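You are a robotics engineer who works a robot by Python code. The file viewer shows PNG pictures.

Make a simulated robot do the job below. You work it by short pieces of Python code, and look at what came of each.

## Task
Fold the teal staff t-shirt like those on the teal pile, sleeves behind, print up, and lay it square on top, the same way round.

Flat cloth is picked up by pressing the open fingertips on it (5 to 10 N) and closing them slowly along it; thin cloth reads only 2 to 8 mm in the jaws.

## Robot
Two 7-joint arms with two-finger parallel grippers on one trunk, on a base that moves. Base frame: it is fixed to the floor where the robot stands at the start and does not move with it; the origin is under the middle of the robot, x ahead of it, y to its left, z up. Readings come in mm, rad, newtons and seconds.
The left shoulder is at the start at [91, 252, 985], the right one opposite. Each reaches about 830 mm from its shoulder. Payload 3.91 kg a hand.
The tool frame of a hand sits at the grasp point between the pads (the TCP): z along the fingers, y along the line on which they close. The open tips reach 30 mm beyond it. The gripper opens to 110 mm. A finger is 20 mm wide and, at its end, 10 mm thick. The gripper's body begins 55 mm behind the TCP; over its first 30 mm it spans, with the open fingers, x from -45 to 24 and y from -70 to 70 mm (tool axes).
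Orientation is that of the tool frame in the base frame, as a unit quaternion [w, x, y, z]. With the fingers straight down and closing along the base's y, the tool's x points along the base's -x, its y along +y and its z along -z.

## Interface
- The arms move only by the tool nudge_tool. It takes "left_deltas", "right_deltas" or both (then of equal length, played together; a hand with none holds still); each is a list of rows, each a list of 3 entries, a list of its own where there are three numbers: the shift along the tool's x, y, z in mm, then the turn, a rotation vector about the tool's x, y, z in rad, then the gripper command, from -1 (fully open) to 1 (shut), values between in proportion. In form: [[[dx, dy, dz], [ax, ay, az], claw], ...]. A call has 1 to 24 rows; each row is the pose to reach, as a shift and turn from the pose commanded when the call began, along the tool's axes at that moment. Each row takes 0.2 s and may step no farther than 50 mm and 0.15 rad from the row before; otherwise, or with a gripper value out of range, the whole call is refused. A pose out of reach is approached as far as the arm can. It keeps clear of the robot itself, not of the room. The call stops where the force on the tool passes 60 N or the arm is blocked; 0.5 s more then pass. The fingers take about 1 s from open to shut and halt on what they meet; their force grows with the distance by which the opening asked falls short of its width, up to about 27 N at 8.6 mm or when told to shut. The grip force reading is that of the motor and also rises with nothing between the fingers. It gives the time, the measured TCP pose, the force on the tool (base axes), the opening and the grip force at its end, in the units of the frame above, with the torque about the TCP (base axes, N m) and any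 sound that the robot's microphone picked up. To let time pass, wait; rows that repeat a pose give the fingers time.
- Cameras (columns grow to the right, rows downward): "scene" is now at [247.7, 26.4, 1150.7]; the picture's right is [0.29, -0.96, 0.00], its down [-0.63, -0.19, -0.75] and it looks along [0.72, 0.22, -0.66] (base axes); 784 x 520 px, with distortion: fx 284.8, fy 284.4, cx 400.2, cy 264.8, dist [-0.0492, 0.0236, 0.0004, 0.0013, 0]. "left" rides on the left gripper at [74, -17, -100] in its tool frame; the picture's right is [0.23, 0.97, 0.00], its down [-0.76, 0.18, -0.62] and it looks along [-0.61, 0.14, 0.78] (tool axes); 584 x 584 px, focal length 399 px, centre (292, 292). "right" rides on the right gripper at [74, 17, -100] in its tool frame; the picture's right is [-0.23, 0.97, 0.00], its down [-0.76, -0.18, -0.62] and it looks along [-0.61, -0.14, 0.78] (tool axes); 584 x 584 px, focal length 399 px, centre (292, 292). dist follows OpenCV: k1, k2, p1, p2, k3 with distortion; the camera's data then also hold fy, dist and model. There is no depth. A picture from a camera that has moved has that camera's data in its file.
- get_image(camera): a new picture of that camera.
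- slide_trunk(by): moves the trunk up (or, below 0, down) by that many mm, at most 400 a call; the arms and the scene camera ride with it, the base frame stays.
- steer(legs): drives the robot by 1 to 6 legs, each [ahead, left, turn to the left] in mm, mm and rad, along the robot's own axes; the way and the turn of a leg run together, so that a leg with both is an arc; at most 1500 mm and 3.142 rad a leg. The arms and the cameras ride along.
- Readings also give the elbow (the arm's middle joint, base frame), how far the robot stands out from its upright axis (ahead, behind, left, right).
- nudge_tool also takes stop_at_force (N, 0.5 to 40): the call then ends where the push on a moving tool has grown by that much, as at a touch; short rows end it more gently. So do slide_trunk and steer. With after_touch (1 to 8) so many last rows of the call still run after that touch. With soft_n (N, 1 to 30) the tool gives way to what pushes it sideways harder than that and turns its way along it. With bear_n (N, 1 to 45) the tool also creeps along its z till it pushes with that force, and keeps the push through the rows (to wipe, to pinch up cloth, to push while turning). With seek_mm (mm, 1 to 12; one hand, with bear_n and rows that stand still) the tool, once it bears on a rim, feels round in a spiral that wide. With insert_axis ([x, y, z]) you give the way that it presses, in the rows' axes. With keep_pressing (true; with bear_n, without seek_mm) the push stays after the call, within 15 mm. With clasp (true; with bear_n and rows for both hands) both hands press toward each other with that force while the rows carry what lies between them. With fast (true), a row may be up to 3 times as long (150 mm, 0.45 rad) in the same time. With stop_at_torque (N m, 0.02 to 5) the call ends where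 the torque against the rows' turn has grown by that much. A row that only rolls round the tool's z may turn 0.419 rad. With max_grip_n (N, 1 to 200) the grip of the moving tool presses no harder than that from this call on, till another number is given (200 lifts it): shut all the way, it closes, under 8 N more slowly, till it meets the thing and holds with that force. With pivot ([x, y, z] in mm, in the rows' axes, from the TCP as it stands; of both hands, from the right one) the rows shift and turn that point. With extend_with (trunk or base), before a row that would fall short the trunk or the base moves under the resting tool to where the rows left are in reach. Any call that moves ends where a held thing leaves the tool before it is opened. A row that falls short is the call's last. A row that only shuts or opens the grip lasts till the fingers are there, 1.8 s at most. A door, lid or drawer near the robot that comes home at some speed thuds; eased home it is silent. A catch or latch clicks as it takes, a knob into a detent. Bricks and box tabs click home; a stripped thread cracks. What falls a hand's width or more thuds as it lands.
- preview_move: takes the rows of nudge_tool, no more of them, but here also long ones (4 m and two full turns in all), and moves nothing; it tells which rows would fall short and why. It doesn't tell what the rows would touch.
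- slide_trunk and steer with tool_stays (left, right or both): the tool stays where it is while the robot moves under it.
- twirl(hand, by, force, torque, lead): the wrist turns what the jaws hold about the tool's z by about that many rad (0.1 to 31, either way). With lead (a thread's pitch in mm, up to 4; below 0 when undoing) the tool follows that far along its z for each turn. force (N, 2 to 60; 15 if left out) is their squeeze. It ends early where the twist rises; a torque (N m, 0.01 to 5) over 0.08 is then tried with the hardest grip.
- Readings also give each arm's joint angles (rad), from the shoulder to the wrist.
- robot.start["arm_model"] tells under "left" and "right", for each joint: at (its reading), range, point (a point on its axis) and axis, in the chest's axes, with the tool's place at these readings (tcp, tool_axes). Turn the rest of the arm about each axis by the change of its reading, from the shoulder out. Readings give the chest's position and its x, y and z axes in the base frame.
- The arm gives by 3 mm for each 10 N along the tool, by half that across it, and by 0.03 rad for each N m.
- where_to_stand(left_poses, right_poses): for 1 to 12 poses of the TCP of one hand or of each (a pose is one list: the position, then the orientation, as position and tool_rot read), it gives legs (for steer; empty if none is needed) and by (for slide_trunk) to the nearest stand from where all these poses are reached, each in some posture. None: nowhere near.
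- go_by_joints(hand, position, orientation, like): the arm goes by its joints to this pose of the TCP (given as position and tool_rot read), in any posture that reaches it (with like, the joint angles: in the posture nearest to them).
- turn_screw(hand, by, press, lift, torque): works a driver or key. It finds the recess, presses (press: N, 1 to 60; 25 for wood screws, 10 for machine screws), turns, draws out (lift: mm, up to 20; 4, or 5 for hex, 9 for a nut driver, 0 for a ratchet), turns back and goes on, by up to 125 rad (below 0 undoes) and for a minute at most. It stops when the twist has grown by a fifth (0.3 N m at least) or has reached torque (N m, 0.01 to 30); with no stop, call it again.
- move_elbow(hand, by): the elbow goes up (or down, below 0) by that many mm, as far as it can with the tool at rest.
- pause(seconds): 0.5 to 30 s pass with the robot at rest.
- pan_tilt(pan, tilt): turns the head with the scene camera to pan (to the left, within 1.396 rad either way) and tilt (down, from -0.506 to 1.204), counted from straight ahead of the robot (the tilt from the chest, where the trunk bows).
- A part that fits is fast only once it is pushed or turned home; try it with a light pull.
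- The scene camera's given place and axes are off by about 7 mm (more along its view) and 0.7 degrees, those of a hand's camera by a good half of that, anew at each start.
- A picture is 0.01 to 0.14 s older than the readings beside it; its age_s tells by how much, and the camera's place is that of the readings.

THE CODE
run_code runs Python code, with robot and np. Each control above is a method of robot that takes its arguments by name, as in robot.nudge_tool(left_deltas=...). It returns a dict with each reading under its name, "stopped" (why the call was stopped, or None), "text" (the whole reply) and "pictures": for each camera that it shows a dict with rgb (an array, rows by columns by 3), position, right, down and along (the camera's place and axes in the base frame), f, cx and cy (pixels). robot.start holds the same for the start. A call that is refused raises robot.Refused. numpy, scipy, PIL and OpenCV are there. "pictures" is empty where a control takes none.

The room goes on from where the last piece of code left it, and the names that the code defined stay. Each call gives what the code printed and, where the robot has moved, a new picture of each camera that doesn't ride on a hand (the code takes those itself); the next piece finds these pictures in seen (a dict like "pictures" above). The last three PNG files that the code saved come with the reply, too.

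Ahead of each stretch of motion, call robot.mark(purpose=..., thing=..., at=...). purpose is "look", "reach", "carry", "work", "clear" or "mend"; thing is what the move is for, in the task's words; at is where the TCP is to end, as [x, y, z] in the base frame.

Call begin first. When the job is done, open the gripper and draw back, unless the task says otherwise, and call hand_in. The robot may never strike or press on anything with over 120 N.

Request:
begin()

```text
The code runs in /workdir/runs/start0.
clock: 0.0
left_position: [400.3, 341.8, 1083.1]
left_tool_rot: [0.002, -0.002, 1.0, 0.003]
left_wrist_force: [0.0, 0.0, 0.0]
left_moment: [0.0, 0.0, 0.0]
left_gripper_width: 110.1
left_grip_force: 0.1
left_joint angles: [0.518, 2.265, 0.613, 1.857, 2.358, -1.721, 0.616]
left_elbow: [142.2, 496.9, 1206.8]
right_position: [425.6, -74.6, 1078.2]
right_tool_rot: [-0.004, -0.001, 1.0, -0.001]
right_wrist_force: [0.0, 0.0, 0.0]
right_moment: [0.0, 0.0, 0.0]
right_gripper_width: 110.1
right_grip_force: 0.1
right_joint angles: [2.801, 0.405, -1.431, 1.67, -0.96, 1.859, -1.745]
right_elbow: [352.0, -355.9, 1166.0]
trunk travel left (down, up): [-243.0, 271.0]
robot x, y, heading: [0.5, -2.3, 0.0]
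stands out: [470.0, 320.0, 580.0, 420.0]
chest position: [74.8, -0.3, 996.7]
chest axes: [[0.8032, 0.0, -0.5957], [0.0, 1.0, 0.0], [0.5957, 0.0, 0.8032]]
head pan, tilt: [0.297, 0.717]
at 0 s; pictures: scene
```

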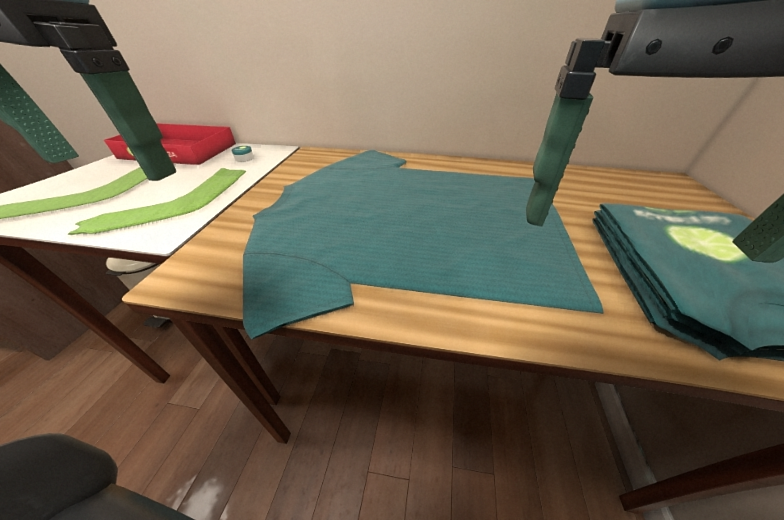

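```python
import json, cv2
from PIL import Image
print(robot.start.keys())
print({k:(v if k!='rgb' else v.shape) for k,v in robot.start['pictures']['scene'].items()})
print(robot.start['arm_model'])
def save(p,name,scale=1,crop=None):
    im=Image.fromarray(p['rgb'] if isinstance(p,dict) else p)
    if crop: im=im.crop(crop)
    if scale!=1: im=im.resize((int(im.width*scale),int(im.height*scale)),Image.LANCZOS)
    im.save(name)
S0=robot.get_image(camera='scene'); print(S0.keys())
L0=robot.get_image(camera='left'); R0=robot.get_image(camera='right')
save(S0['pictures']['scene'],'s0.png',2); save(L0['pictures']['left'],'l0.png',1.5); save(R0['pictures']['right'],'r0.png',1.5)
```

```text
dict_keys(['stopped', 'text', 'clock', 'left_position', 'left_tool_rot', 'left_wrist_force', 'left_moment', 'left_gripper_width', 'left_grip_force', 'left_joint angles', 'left_elbow', 'right_position', 'right_tool_rot', 'right_wrist_force', 'right_moment', 'right_gripper_width', 'right_grip_force', 'right_joint angles', 'right_elbow', 'trunk travel left (down, up)', 'robot x, y, heading', 'stands out', 'chest position', 'chest axes', 'head pan, tilt', 'pictures', 'arm_model'])
{'position': array([ 247.7,   26.4, 1150.7]), 'right': array([ 0.2925, -0.9563,  0.    ]), 'down': array([-0.6289, -0.1923, -0.7533]), 'along': array([ 0.7204,  0.2203, -0.6577]), 'f': 284.8, 'cx': 400.2, 'cy': 264.8, 'fy': 284.4, 'dist': array([-0.0492,  0.0236,  0.0004,  0.0013,  0.    ]), 'model': 'radial', 'age_s': 0.086, 'rgb': (520, 784, 3)}
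{'left': {'at': [0.51889, 2.26561, 0.61279, 1.85668, 2.35777, -1.72142, 0.61558], 'range': [[-1.15192, 2.96706], [-0.40143, 2.56563], [-2.56563, 2.56563], [0.03491, 2.51327], [-2.86234, 2.86234], [-2.00713, 2.00713], [-3.00197, 3.00197]], 'point': [[20.0, 182.0, 0.0], [20.0, 252.0, 0.0], [-11.7, 328.7, 55.5], [-70.9, 496.6, 208.7], [-20.8, 459.6, 290.4], [96.4, 340.6, 415.9], [129.3, 341.0, 371.8]], 'axis': [[0.0, -1.0, 0.0], [0.8684, 0.0, 0.4959], [0.3174, -0.7682, -0.5559], [0.8111, 0.5237, -0.2605], [-0.5609, 0.5699, -0.6006], [-0.4572, -0.818, -0.3492], [-0.5982, -0.0077, 0.8013]], 'slides': [False, False, False, False, False, False, False], 'tcp': [210.1, 342.0, 263.6], 'tool_axes': [[-0.8013, -0.0027, -0.5982], [-0.0068, 1.0, 0.0045], [0.5982, 0.0077, -0.8013]]}, 'right': {'at': [2.80143, 0.40457, -1.43082, 1.67063, -0.96011, 1.85808, -1.7462], 'range': [[-1.15192, 2.96706], [-0.40143, 2.56563], [-2.56563, 2.56563], [0.03491, 2.51327], [-2.86234, 2.86234], [-2.00713, 2.00713], [-3.00197, 3.00197]], 'point': [[20.0, -182.0, 0.0], [20.0, -252.0, 0.0], [50.6, -291.3, 86.5], [122.0, -355.7, 300.8], [128.0, -271.9, 359.9], [121.3, -74.4, 427.9], [153.7, -74.5, 383.5]], 'axis': [[0.0, -1.0, 0.0], [0.9427, 0.0, -0.3337], [0.3067, -0.3937, 0.8666], [-0.9518, -0.1283, 0.2786], [-0.032, 0.945, 0.3256], [-0.7957, 0.173, -0.5805], [0.5891, -0.0015, -0.808]], 'slides': [False, False, False, False, False, False, False], 'tcp': [233.3, -74.7, 274.4], 'tool_axes': [[-0.808, -0.0015, -0.5891], [-0.0003, 1.0, -0.0021], [0.5891, -0.0015, -0.808]]}}
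dict_keys(['stopped', 'text', 'taken', 'pictures'])
at 0 s; pictures: s0.png, l0.png, r0.png
```

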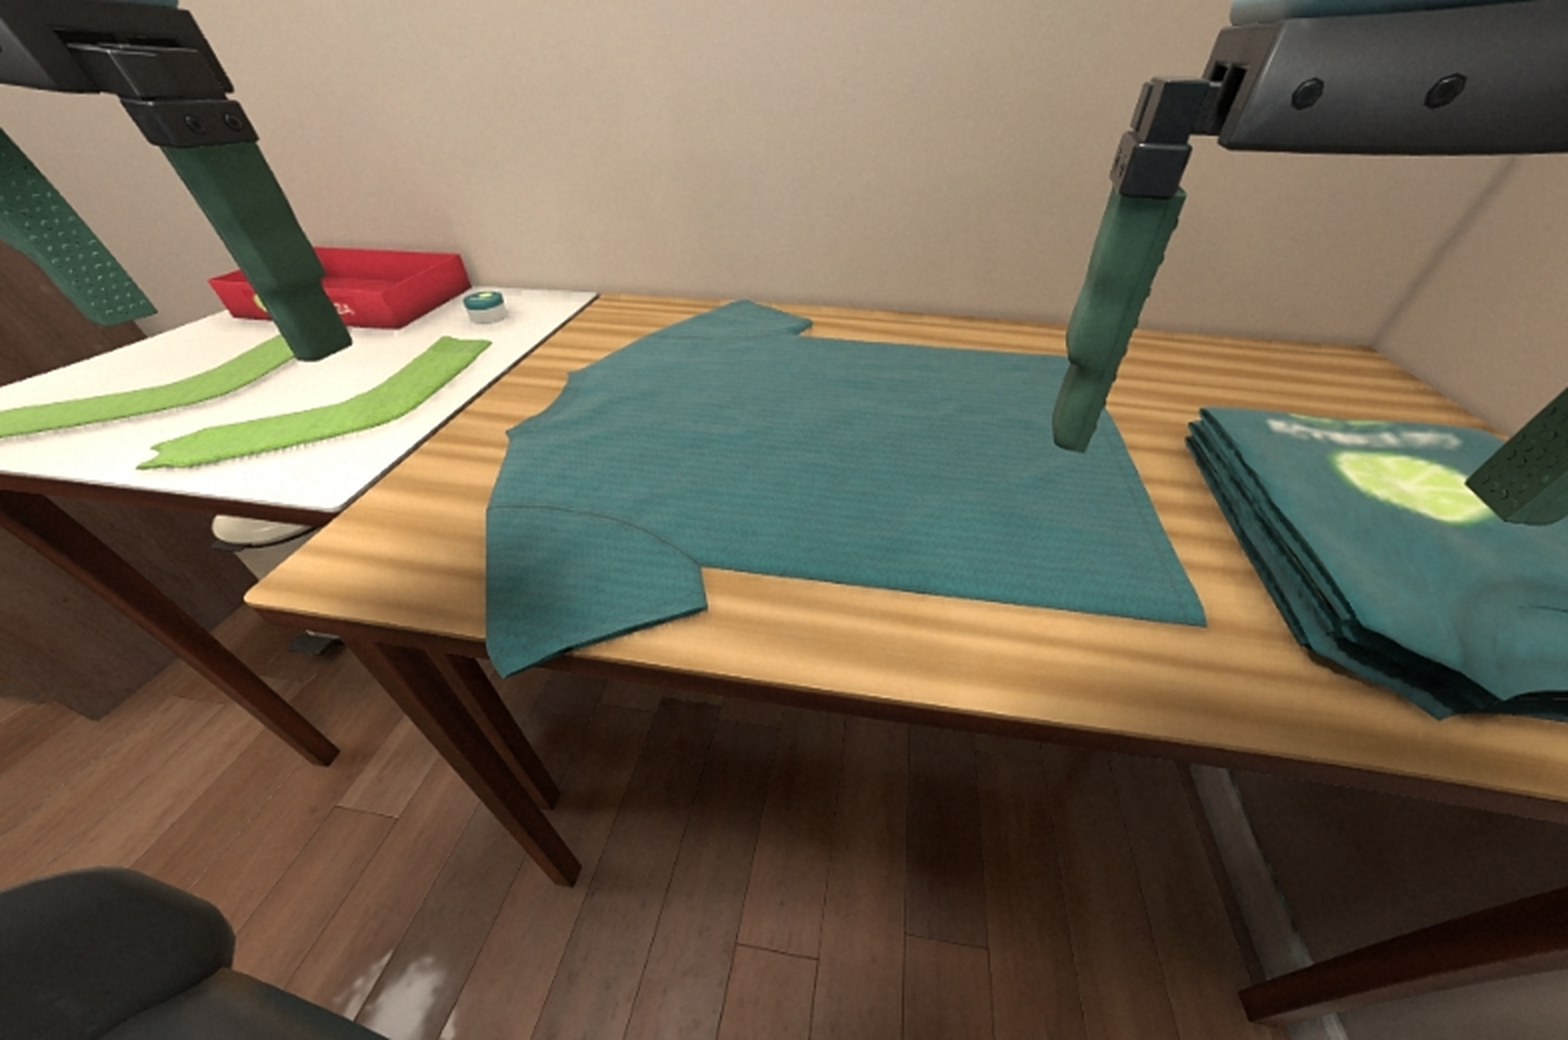

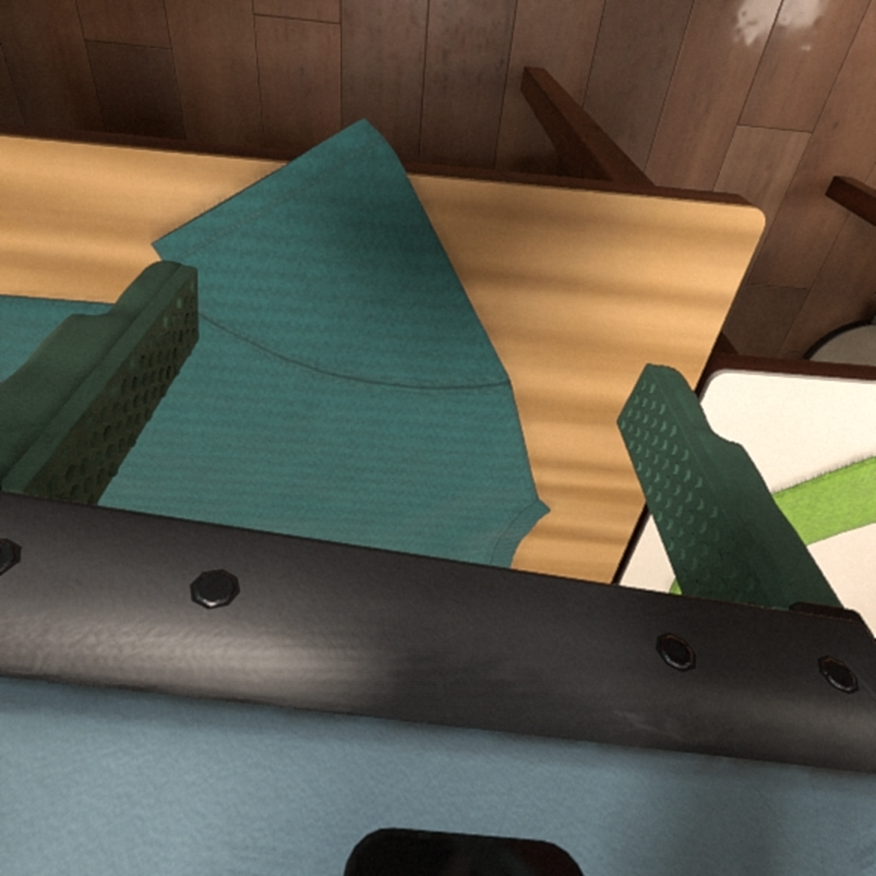

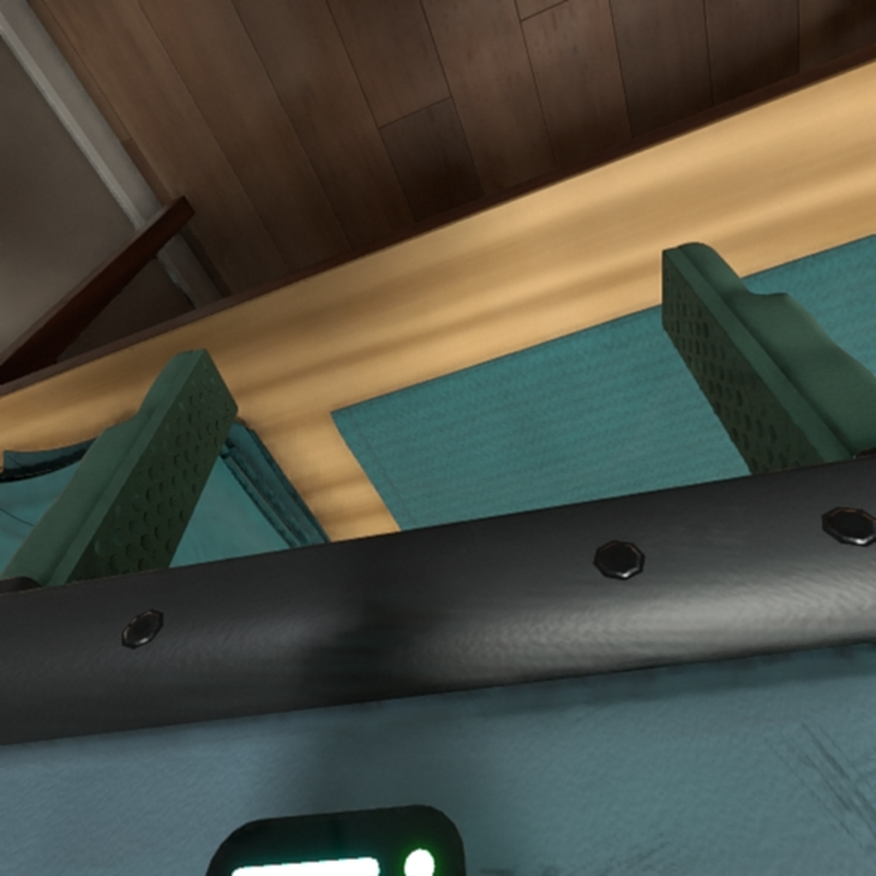

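```python
def ray(p,u,v):
    fx=p['f']; fy=p.get('fy',fx)
    K=np.array([[fx,0,p['cx']],[0,fy,p['cy']],[0,0,1.]])
    d=np.array(p.get('dist',np.zeros(5)),float)
    n=cv2.undistortPointsIter(np.array([[[u,v]]],float),K,d,None,None,(3,50,1e-9))[0,0]
    r=n[0]*np.array(p['right'])+n[1]*np.array(p['down'])+np.array(p['along'])
    return np.array(p['position'],float), r/np.linalg.norm(r)
def onz(p,u,v,z):
    o,r=ray(p,u,v); return o+r*(z-o[2])/r[2]
def proj(p,P):
    P=np.atleast_2d(np.array(P,float))-np.array(p['position'])
    x=P@np.array(p['right']); y=P@np.array(p['down']); z=P@np.array(p['along'])
    x=x/z;y=y/z
    k1,k2,p1,p2,k3=p.get('dist',np.zeros(5))
    r2=x*x+y*y; s=1+k1*r2+k2*r2*r2+k3*r2**3
    xd=x*s+2*p1*x*y+p2*(r2+2*x*x); yd=y*s+p1*(r2+2*y*y)+2*p2*x*y
    uv=np.stack([p['cx']+p['f']*xd,p['cy']+p.get('fy',p['f'])*yd],1)
    uv[z<=0]=-1e4
    return uv
def tri(*obs):
    A=np.zeros((3,3));b=np.zeros(3);rs=[]
    for p,u,v in obs:
        o,r=ray(p,u,v);M=np.eye(3)-np.outer(r,r);A+=M;b+=M@o;rs.append((o,M))
    X=np.linalg.solve(A,b)
    return X.round(1),[round(float(np.linalg.norm(M@(X-o))),1) for o,M in rs]
s0=S0['pictures']['scene'];l0=L0['pictures']['left'];r0=R0['pictures']['right']
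print({k:v for k,v in l0.items() if k!='rgb'})
print('hem',tri((s0,1205/2,625/2),(r0,331/1.5,411/1.5)))
print('slv',tri((s0,707/2,607/2),(l0,152/1.5,244/1.5)))
print('slvtip',tri((s0,503/2,679/2),(l0,365/1.5,119/1.5)))
print('shoulder',tri((s0,487/2,509/2),(l0,510/1.5,381/1.5)))
print('collar',tri((s0,506/2,432/2),(l0,550/1.5,510/1.5)))
print('tablecorner',tri((s0,245/2,597/2),(l0,765/1.5,213/1.5)))
print('pilecorner',tri((s0,1442/2,719/2),(r0,4/1.5,451/1.5)))
```

```text
{'position': array([ 326.1,  323.6, 1183.6]), 'right': array([-0.2304,  0.9731,  0.0064]), 'down': array([0.7592, 0.1756, 0.6267]), 'along': array([ 0.6087,  0.1491, -0.7792]), 'f': 398.6, 'cx': 292.0, 'cy': 292.0, 'age_s': 0.098}
hem (array([ 581. , -184.1,  829.6]), [5.9, 5.9])
slv (array([505.7, 182.4, 813.2]), [1.9, 1.9])
slvtip (array([407.2, 301.4, 802.1]), [1.8, 1.8])
shoulder (array([554.1, 433.2, 813.7]), [3.2, 3.2])
collar (array([677. , 509.7, 812.8]), [3.2, 3.2])
tablecorner (array([401.5, 547.3, 814.2]), [3.6, 3.6])
pilecorner (array([ 443.6, -212.6,  979.1]), [44.0, 44.0])
at 0 s; pictures: none, as the robot has not moved
```

```python
def ortho(p,z,xr=(350,1350),yr=(-750,750),s=1.0,grid=100,name=None,marks=()):
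    # image up = +x, image left = +y
    xs=np.arange(xr[1],xr[0],-1/s); ys=np.arange(yr[1],yr[0],-1/s)
    X,Y=np.meshgrid(xs,ys,indexing='ij')
    uv=proj(p,np.stack([X.ravel(),Y.ravel(),np.full(X.size,z)],1)).astype(np.float32)
    im=cv2.remap(p['rgb'],uv[:,0].reshape(X.shape),uv[:,1].reshape(X.shape),cv2.INTER_CUBIC)
    im=np.ascontiguousarray(im)
    if grid:
        ov=im.copy()
        for x in range(int(np.ceil(xr[0]/grid)*grid),xr[1],grid):
            r=int((xr[1]-x)*s); cv2.line(ov,(0,r),(im.shape[1],r),(255,255,255),1); cv2.putText(im,str(x),(2,r-2),0,0.45,(255,255,0),1);cv2.putText(ov,str(x),(2,r-2),0,0.45,(255,255,0),1)
        for y in range(int(np.ceil(yr[0]/grid)*grid),yr[1],grid):
            c=int((yr[1]-y)*s); cv2.line(ov,(c,0),(c,im.shape[0]),(255,255,255),1); cv2.putText(im,str(y),(c+2,12),0,0.45,(255,255,0),1);cv2.putText(ov,str(y),(c+2,12),0,0.45,(255,255,0),1)
        im=cv2.addWeighted(im,0.75,ov,0.25,0)
    for m in marks:
        cv2.circle(im,(int((yr[1]-m[1])*s),int((xr[1]-m[0])*s)),4,(255,0,0),1)
    if name: Image.fromarray(im).save(name)
    return im
ortho(s0,813,xr=(300,1500),yr=(-800,800),name='o0.png');
```

```text
at 0 s; pictures: o0.png
```

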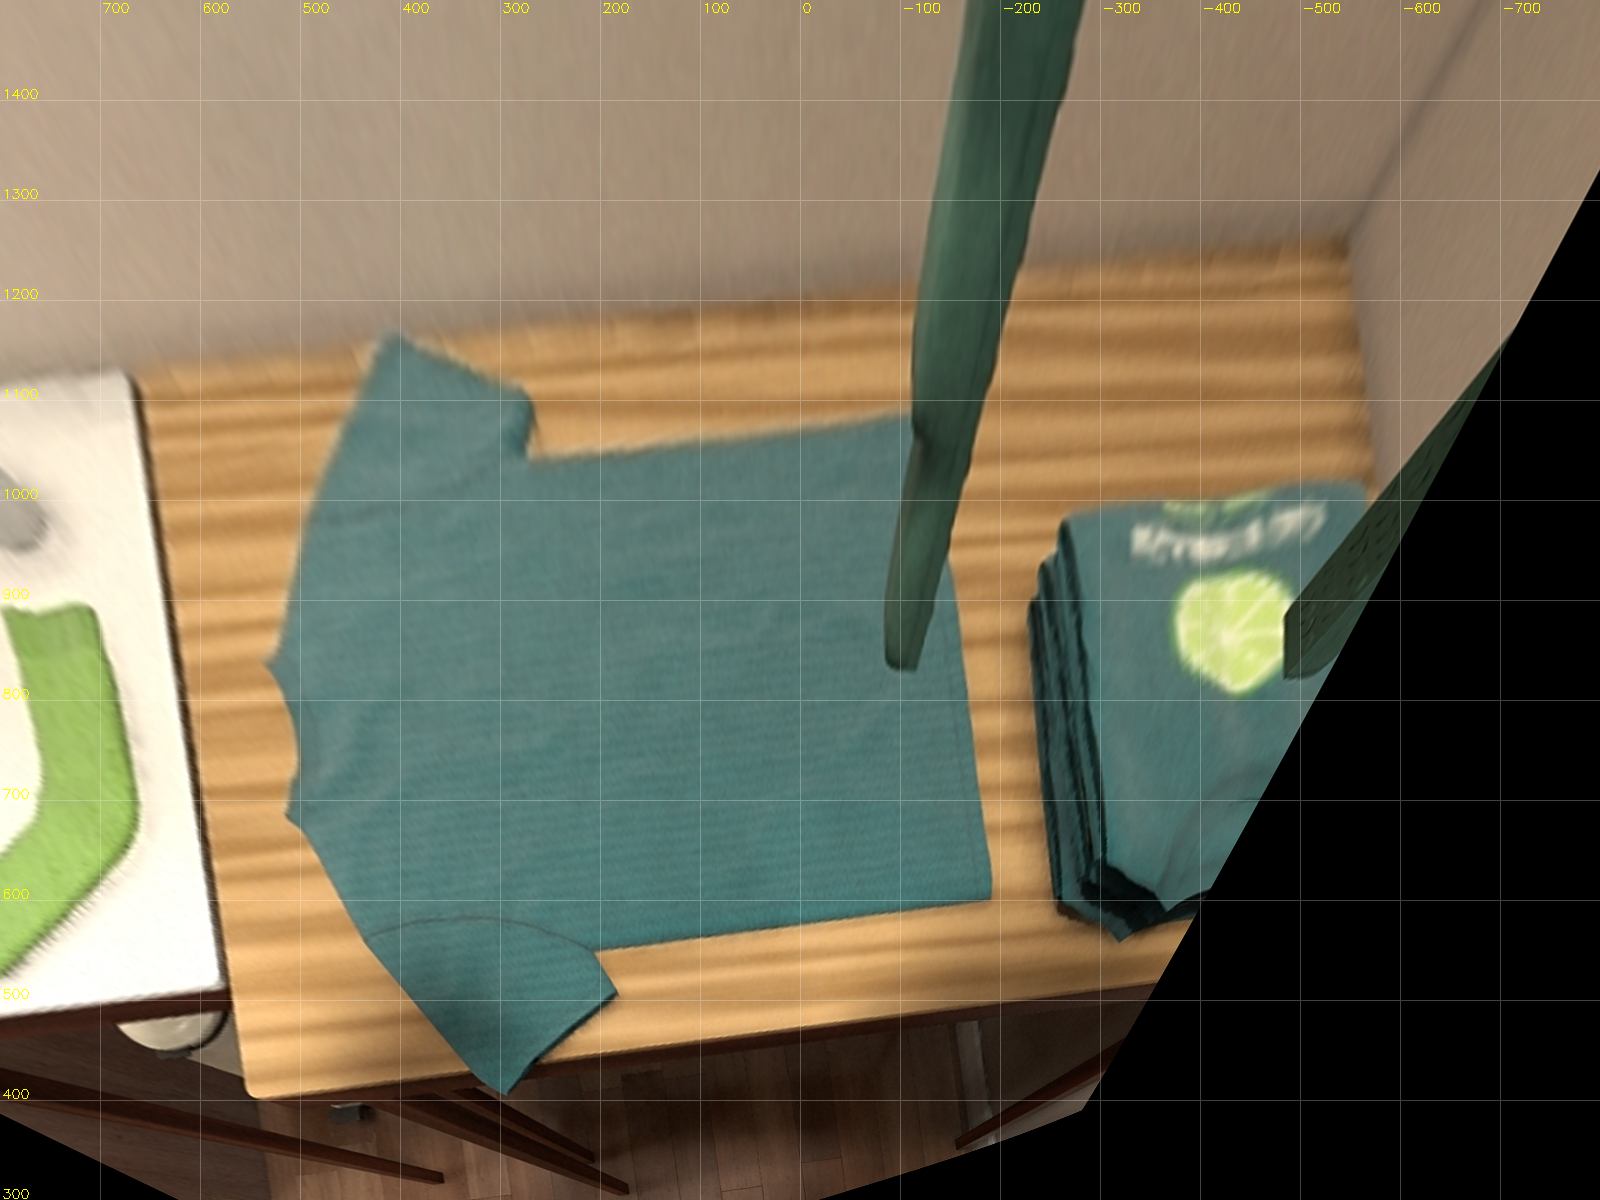

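```python
robot.mark(purpose='look',thing='teal pile',at=[425.6,-74.6,1078.2])
r=robot.pan_tilt(pan=-0.55,tilt=0.62)
print(r['text'])
s1=robot.get_image(camera='scene')['pictures']['scene']
save(s1,'s1.png',2)
ortho(s1,865,xr=(400,1200),yr=(-750,50),s=1.3,name='o1.png');
```

```text
clock: 1.6
left_position: [400.3, 341.8, 1083.1]
left_tool_rot: [0.002, -0.002, 1.0, 0.003]
left_wrist_force: [-0.1, 0.2, 0.0]
left_moment: [-0.02, -0.01, 0.0]
left_gripper_width: 110.1
left_grip_force: 0.0
left_joint angles: [0.518, 2.265, 0.613, 1.857, 2.358, -1.721, 0.616]
left_elbow: [142.2, 496.9, 1206.8]
right_position: [425.6, -74.6, 1078.2]
right_tool_rot: [-0.004, -0.001, 1.0, -0.001]
right_wrist_force: [0.1, -0.1, 0.0]
right_moment: [0.01, 0.02, 0.0]
right_gripper_width: 110.1
right_grip_force: 0.1
right_joint angles: [2.801, 0.405, -1.431, 1.67, -0.96, 1.859, -1.745]
right_elbow: [352.0, -355.9, 1166.0]
trunk travel left (down, up): [-243.0, 271.0]
robot x, y, heading: [0.5, -2.3, 0.0]
stands out: [470.0, 320.0, 580.0, 420.0]
chest position: [74.8, -0.3, 996.7]
chest axes: [[0.8032, 0.0, -0.5957], [0.0, 1.0, 0.0], [0.5957, 0.0, 0.8032]]
head pan, tilt: [-0.55, 0.621]
at 2 s; pictures: scene, s1.png, o1.png
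```

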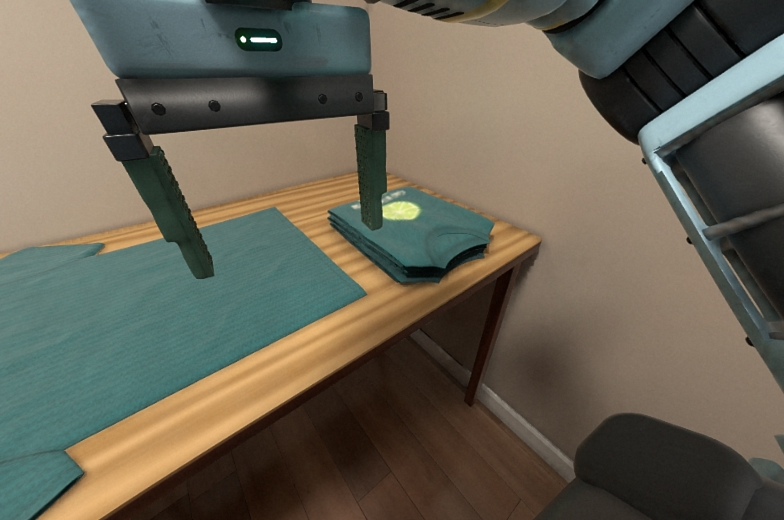

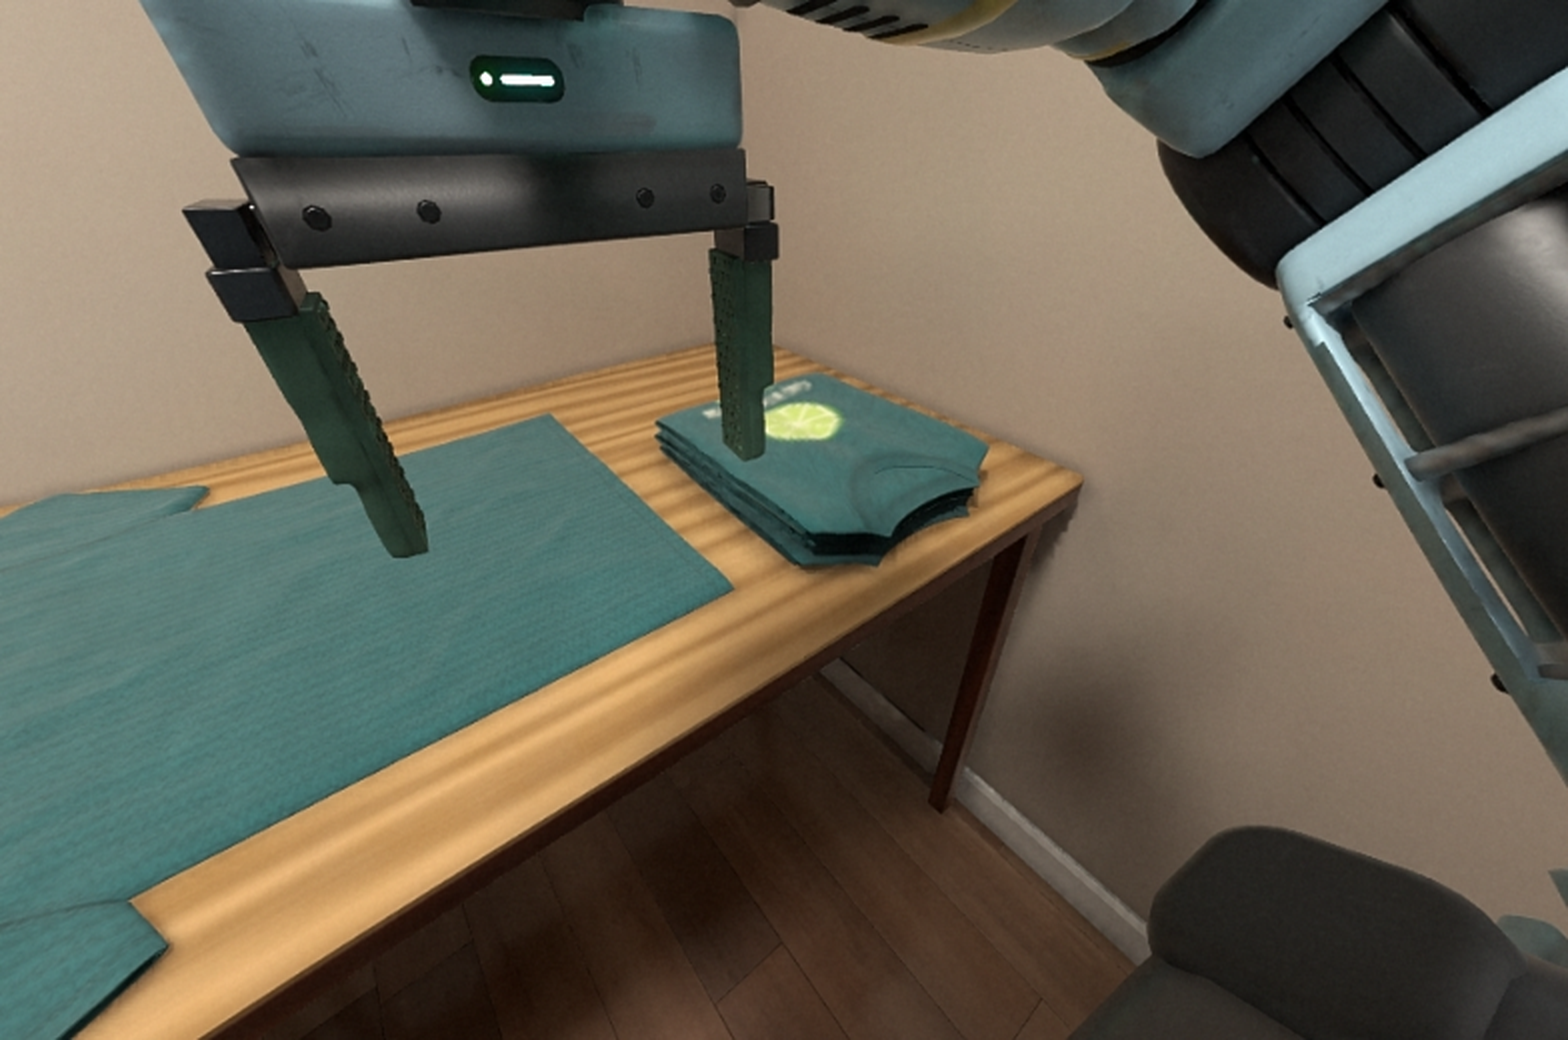

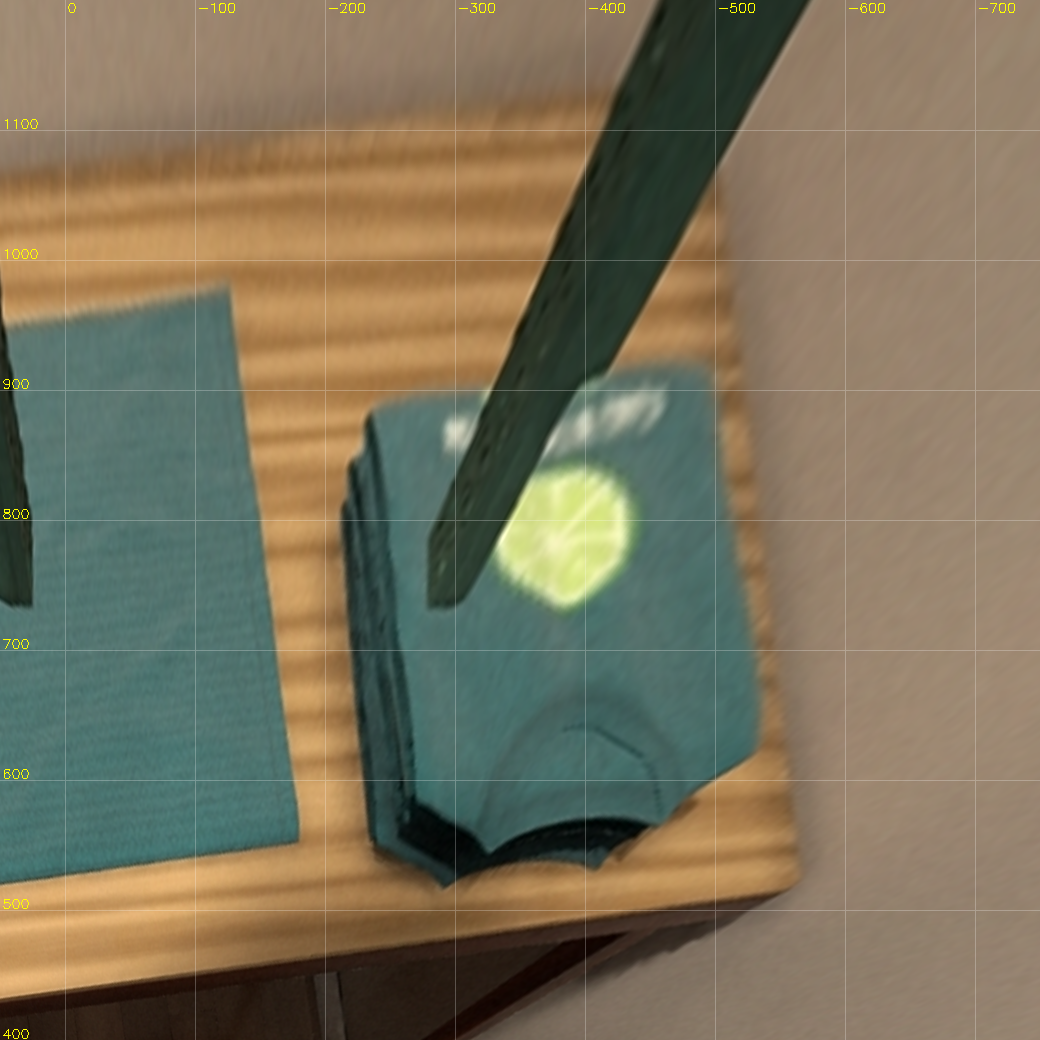

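```python
save(s1,'c1.png',7,crop=(315,170,515,300))
save(s0,'c0.png',7,crop=(584,190,784,370))
ortho(s1,813,xr=(400,1300),yr=(-750,250),s=1.3,name='o1.png');
print({k:v for k,v in s1.items() if k!='rgb'})
```

```text
{'position': array([ 241.7,  -49.4, 1159.6]), 'right': array([-0.523 , -0.8523,  0.    ]), 'down': array([-0.4962,  0.3044, -0.8131]), 'along': array([ 0.693 , -0.4252, -0.5821]), 'f': 284.8, 'cx': 400.2, 'cy': 264.8, 'fy': 284.4, 'dist': array([-0.0492,  0.0236,  0.0004,  0.0013,  0.    ]), 'model': 'radial', 'age_s': 0.072}
at 2 s; pictures: c1.png, c0.png, o1.png
```

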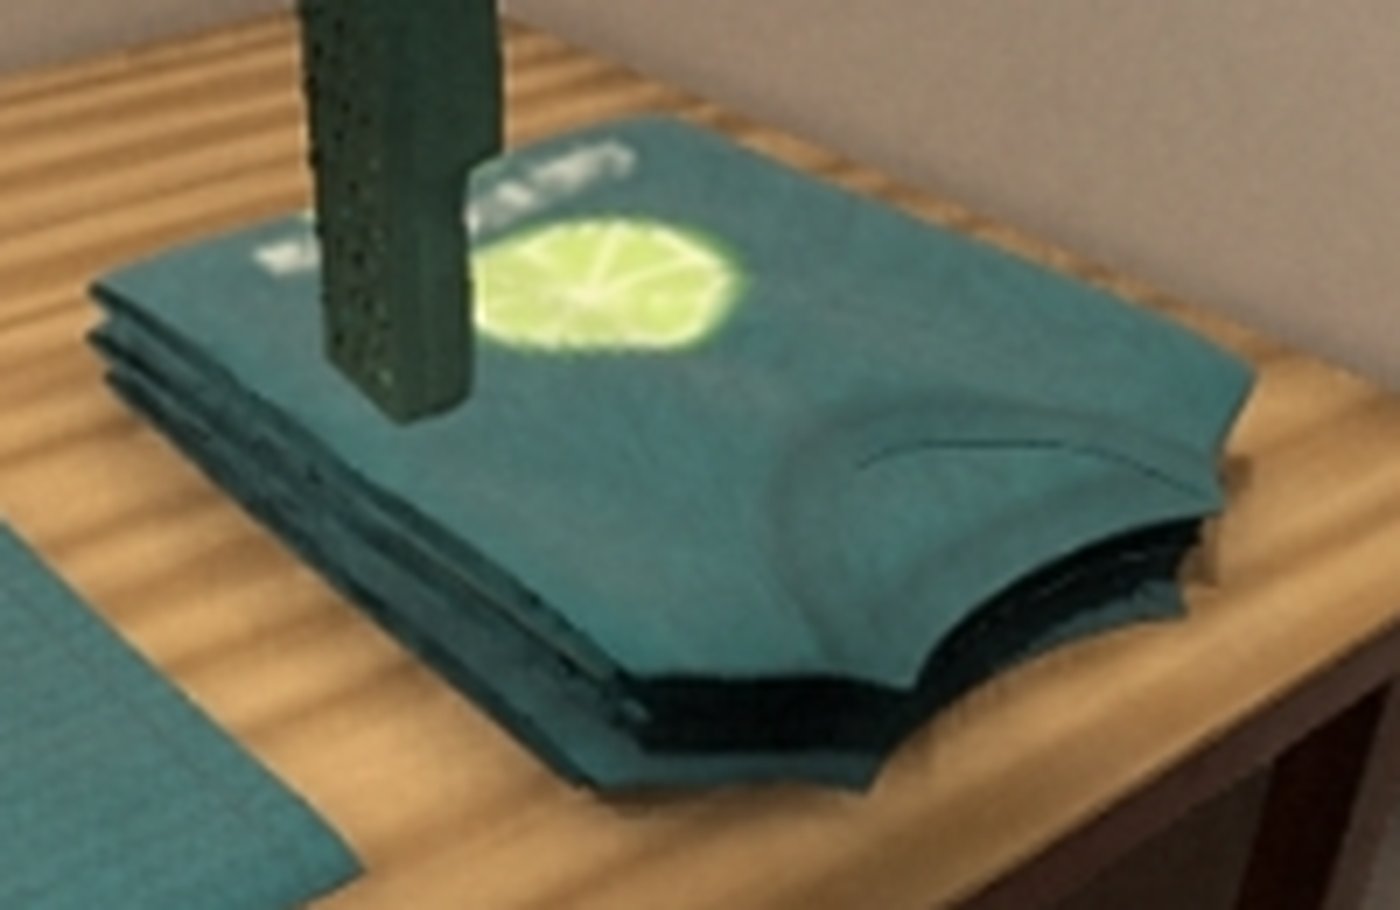

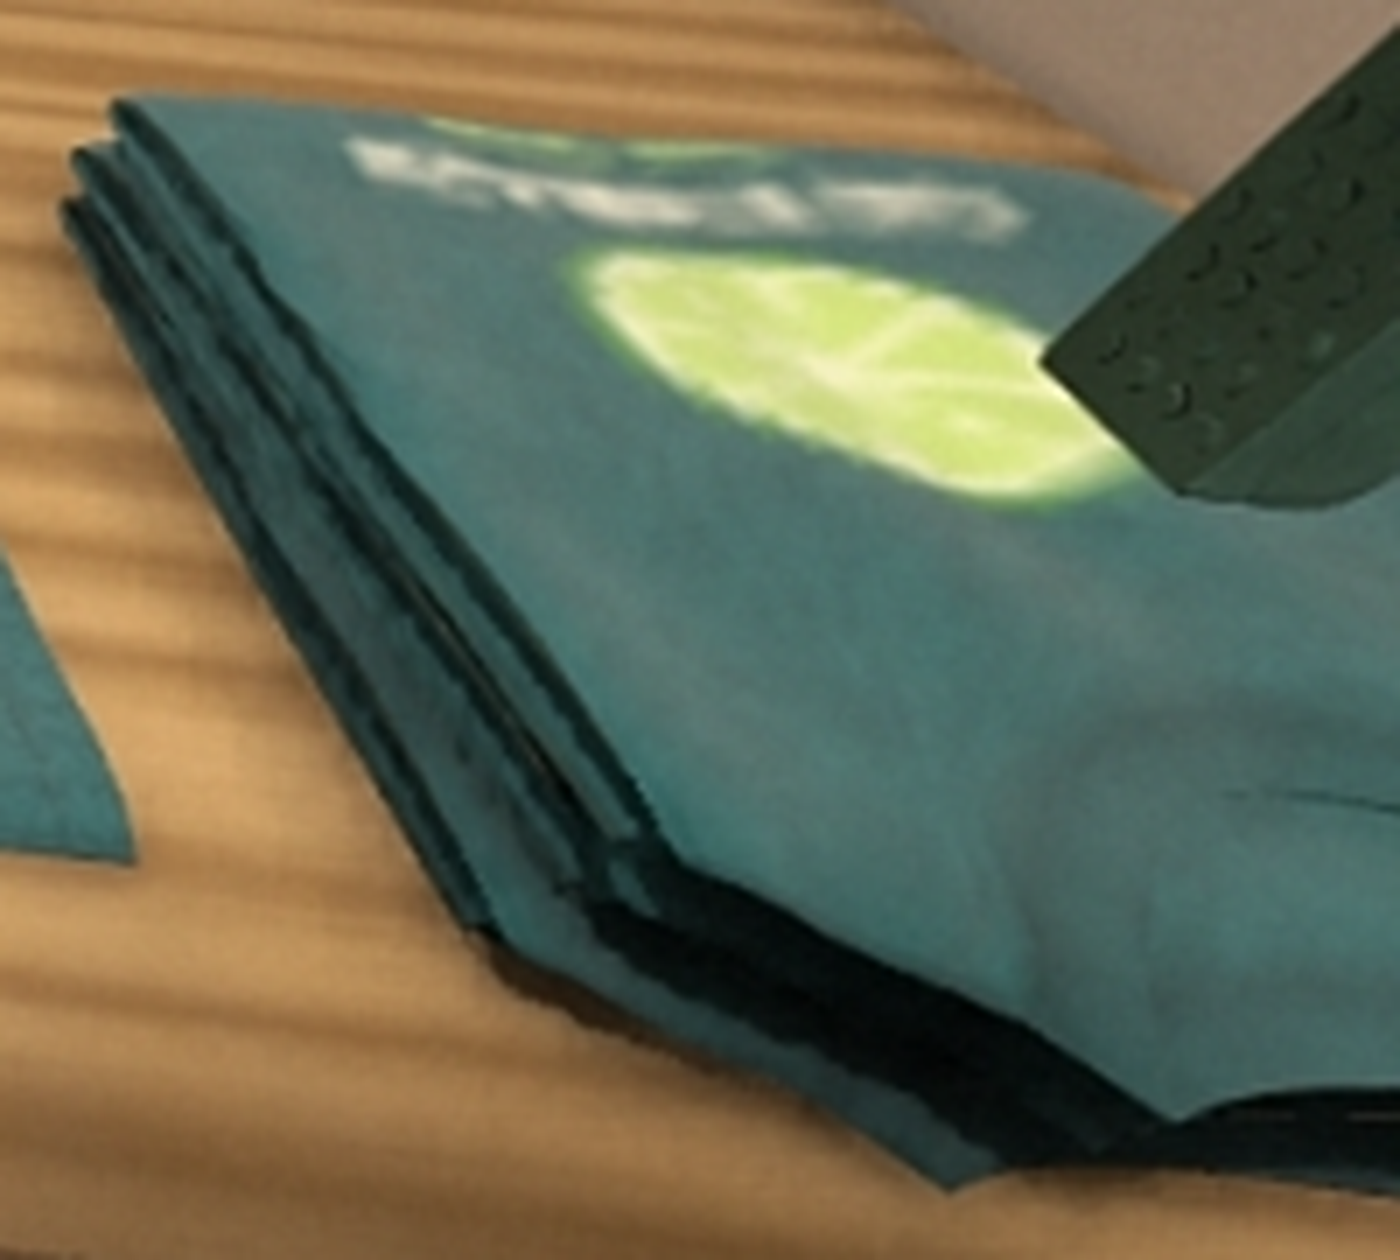

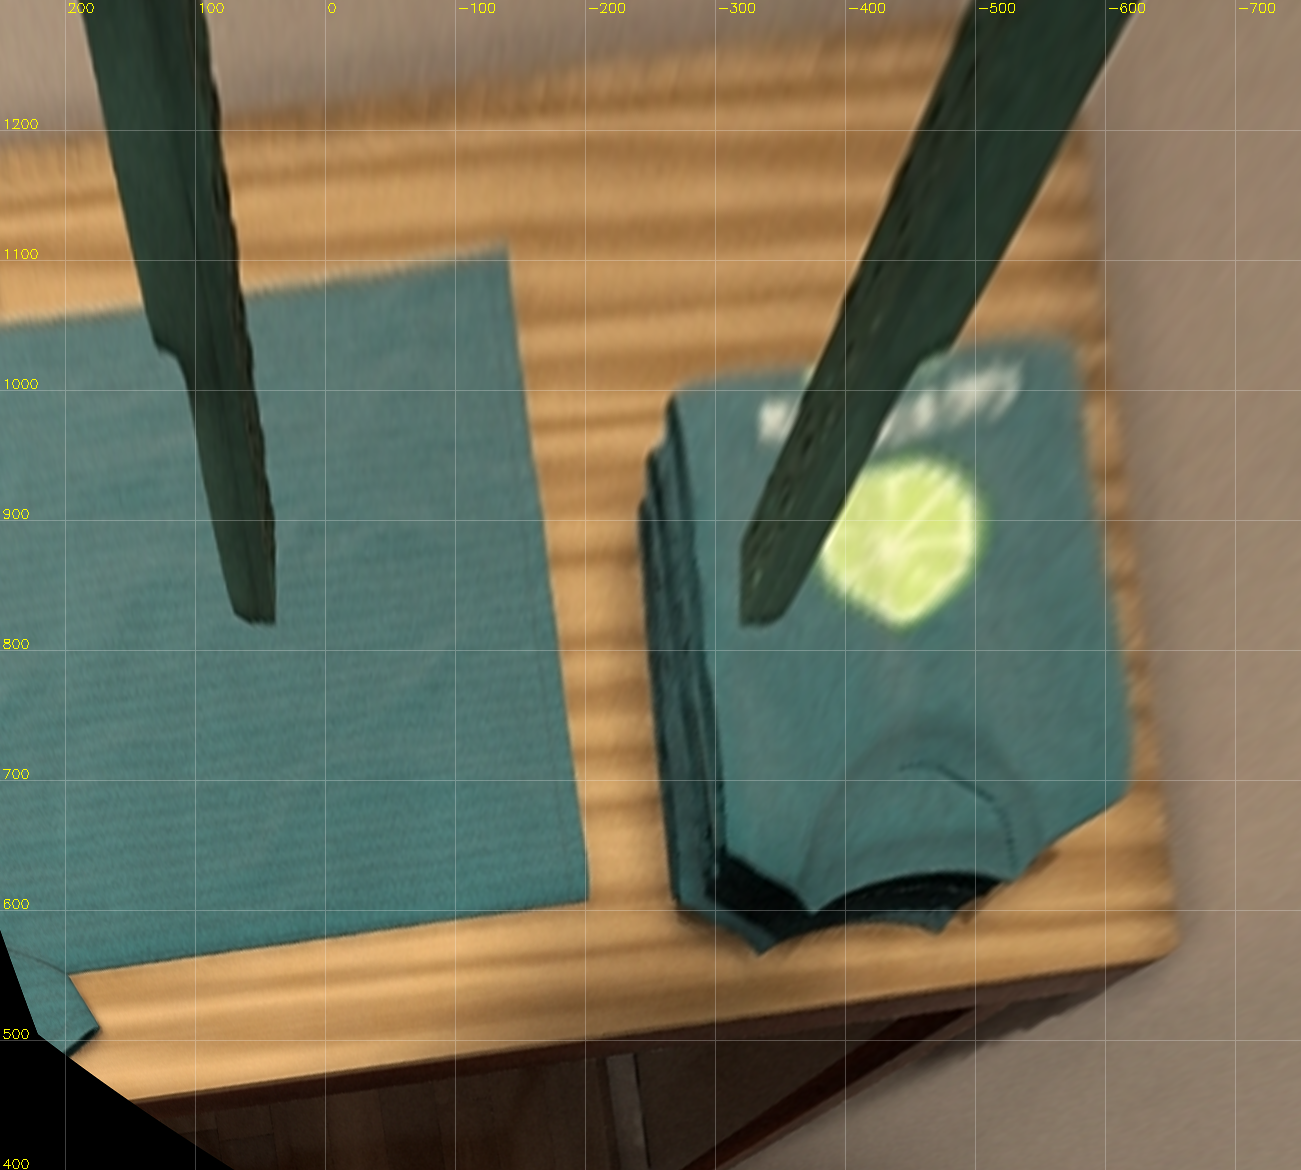

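```python
import time
robot.mark(purpose='look',thing='room between robot and table',at=[425.6,-74.6,1078.2])
t=time.time()
r=robot.pan_tilt(pan=0.13,tilt=1.2)
print(time.time()-t, r['clock'])
s2=robot.get_image(camera='scene')['pictures']['scene']
print({k:v for k,v in s2.items() if k!='rgb'})
save(s2,'s2.png',2)
```

```text
0.8665087223052979 2.8
{'position': array([ 237.8,  -13. , 1131.3]), 'right': array([-0.1673, -0.9859,  0.    ]), 'down': array([-0.8   ,  0.1358, -0.5844]), 'along': array([ 0.5762, -0.0978, -0.8115]), 'f': 284.8, 'cx': 400.2, 'cy': 264.8, 'fy': 284.4, 'dist': array([-0.0492,  0.0236,  0.0004,  0.0013,  0.    ]), 'model': 'radial', 'age_s': 0.093}
at 3 s; pictures: scene, s2.png
```

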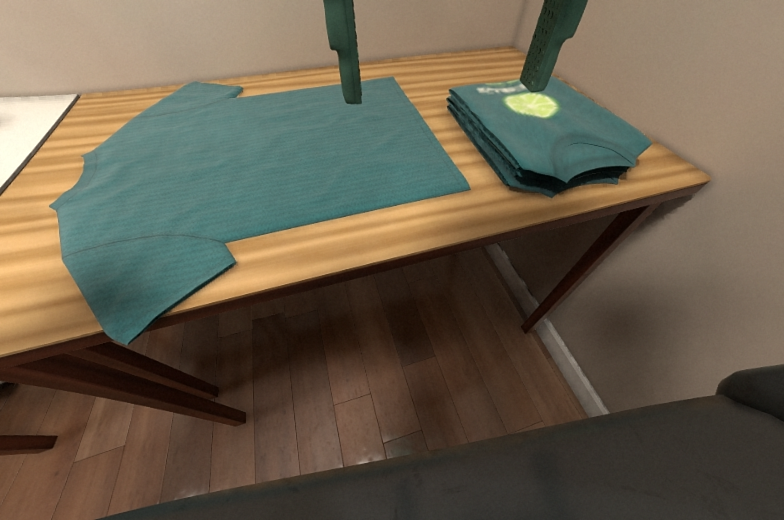

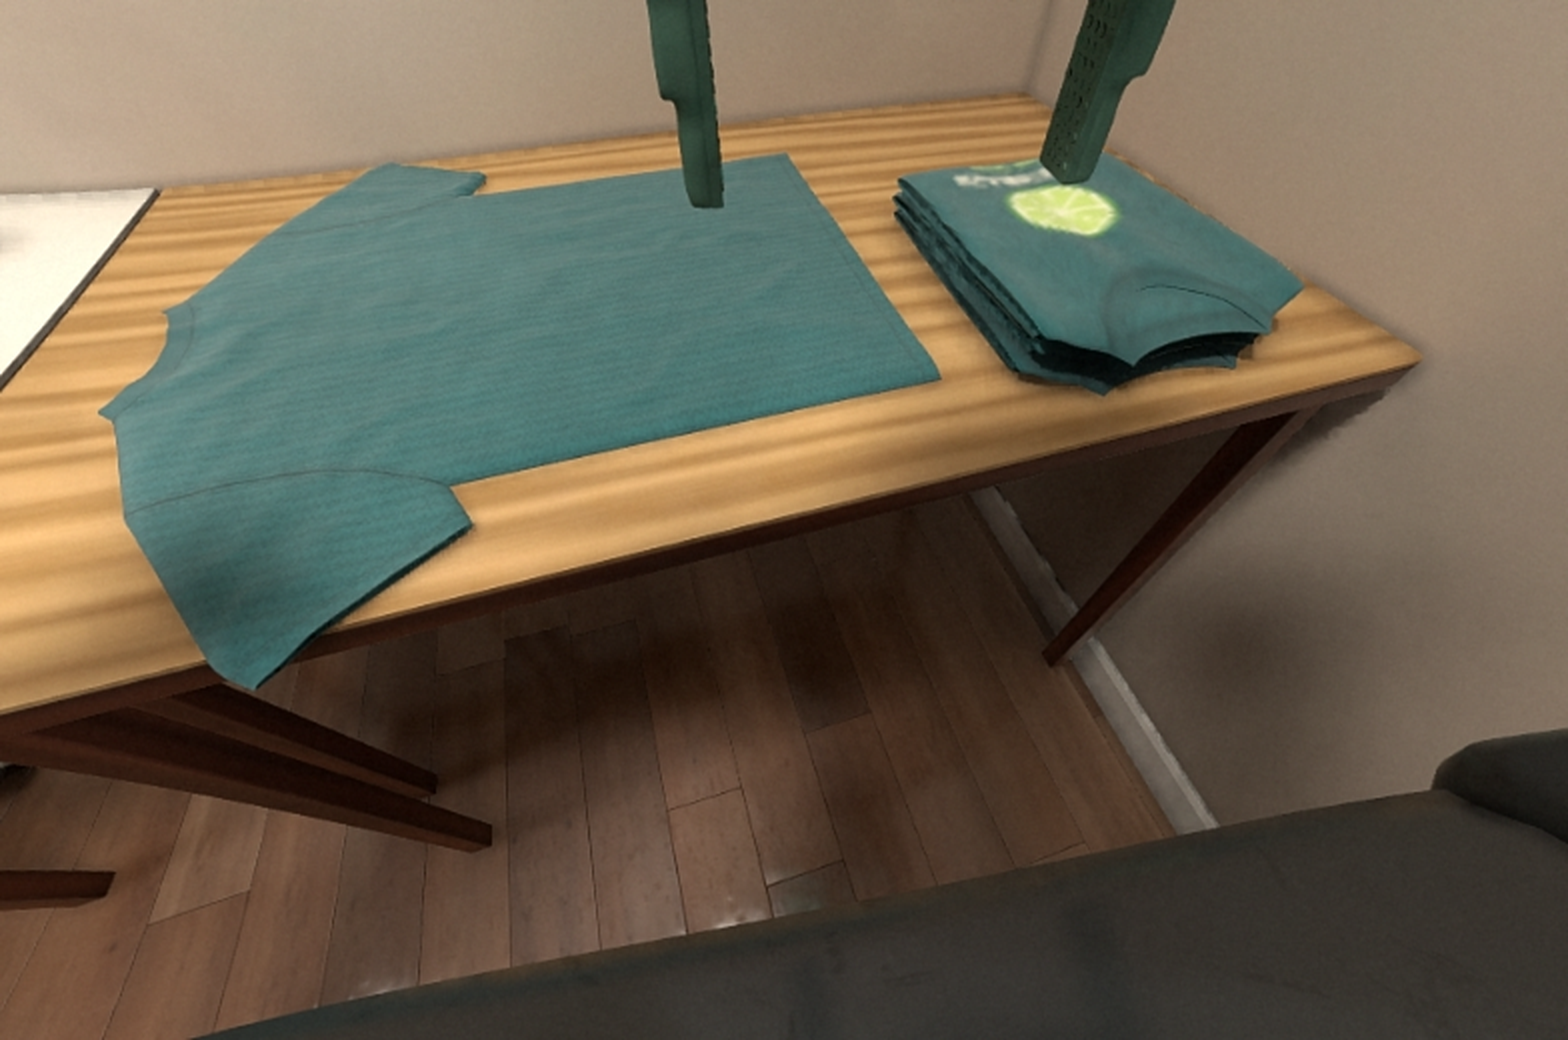

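```python
print(r['text'])
print(tri((s2,1432/2,788/2),(s1,1148/2,958/2)))
for z in (1000,900,800,600,400,250):
    print(z,onz(s2,1432/2,788/2,z).round(),onz(s1,1148/2,958/2,z).round(),onz(s0,230/2,965/2,z).round(),onz(s2,400,460,z).round())
print('legs',onz(s2,490/2,848/2,0),onz(s2,1052/2,665/2,0),onz(s2,437/2,792/2,0),onz(s2,108/2,897/2,0))
print('legs',onz(s0,575/2,886/2,0),onz(s0,555/2,808/2,0),onz(s0,332/2,765/2,0),onz(s1,940/2,812/2,0))
```

```text
clock: 2.8
left_position: [400.3, 341.8, 1083.1]
left_tool_rot: [0.002, -0.002, 1.0, 0.003]
left_wrist_force: [-0.1, 0.1, -0.2]
left_moment: [-0.01, -0.01, 0.0]
left_gripper_width: 110.1
left_grip_force: 0.0
left_joint angles: [0.518, 2.265, 0.613, 1.857, 2.358, -1.721, 0.616]
left_elbow: [142.2, 496.9, 1206.8]
right_position: [425.6, -74.6, 1078.2]
right_tool_rot: [-0.004, -0.001, 1.0, -0.001]
right_wrist_force: [0.0, 0.1, 0.1]
right_moment: [-0.01, 0.0, 0.0]
right_gripper_width: 110.1
right_grip_force: 0.0
right_joint angles: [2.801, 0.405, -1.431, 1.67, -0.96, 1.859, -1.745]
right_elbow: [352.0, -355.9, 1166.0]
trunk travel left (down, up): [-243.0, 271.0]
robot x, y, heading: [0.5, -2.3, 0.0]
stands out: [470.0, 320.0, 580.0, 420.0]
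chest position: [74.8, -0.3, 996.7]
chest axes: [[0.8032, 0.0, -0.5957], [0.0, 1.0, 0.0], [0.5957, 0.0, 0.8032]]
head pan, tilt: [-0.168, 0.946]
cut short: leg 1
(array([ 239.8, -135.2, 1016. ]), [0.1, 0.1])
1000 [ 240. -152. 1000.] [ 240. -145. 1000.] [ 239.  153. 1000.] [ 240.  -13. 1000.]
900 [ 242. -258.  900.] [ 238. -204.  900.] [234. 238. 900.] [241. -13. 900.]
800 [ 243. -364.  800.] [ 237. -264.  800.] [228. 322. 800.] [243. -13. 800.]
600 [ 247. -576.  600.] [ 235. -384.  600.] [217. 490. 600.] [245. -14. 600.]
400 [ 250. -788.  400.] [ 232. -503.  400.] [206. 659. 400.] [248. -14. 400.]
250 [ 253. -947.  250.] [ 230. -593.  250.] [198. 785. 250.] [250. -14. 250.]
legs [446.6403045  510.73836898   0.        ] [ 605.51884147 -612.6825633     0.        ] [558.20351237 622.87729531   0.        ] [ 485.38047636 1128.6616751     0.        ]
legs [449.22471703 515.63390716   0.        ] [558.07725065 633.01464522   0.        ] [ 489.62189854 1141.93060714    0.        ] [ 609.46096915 -615.19803622    0.        ]
at 3 s; pictures: none, as the robot has not moved
```

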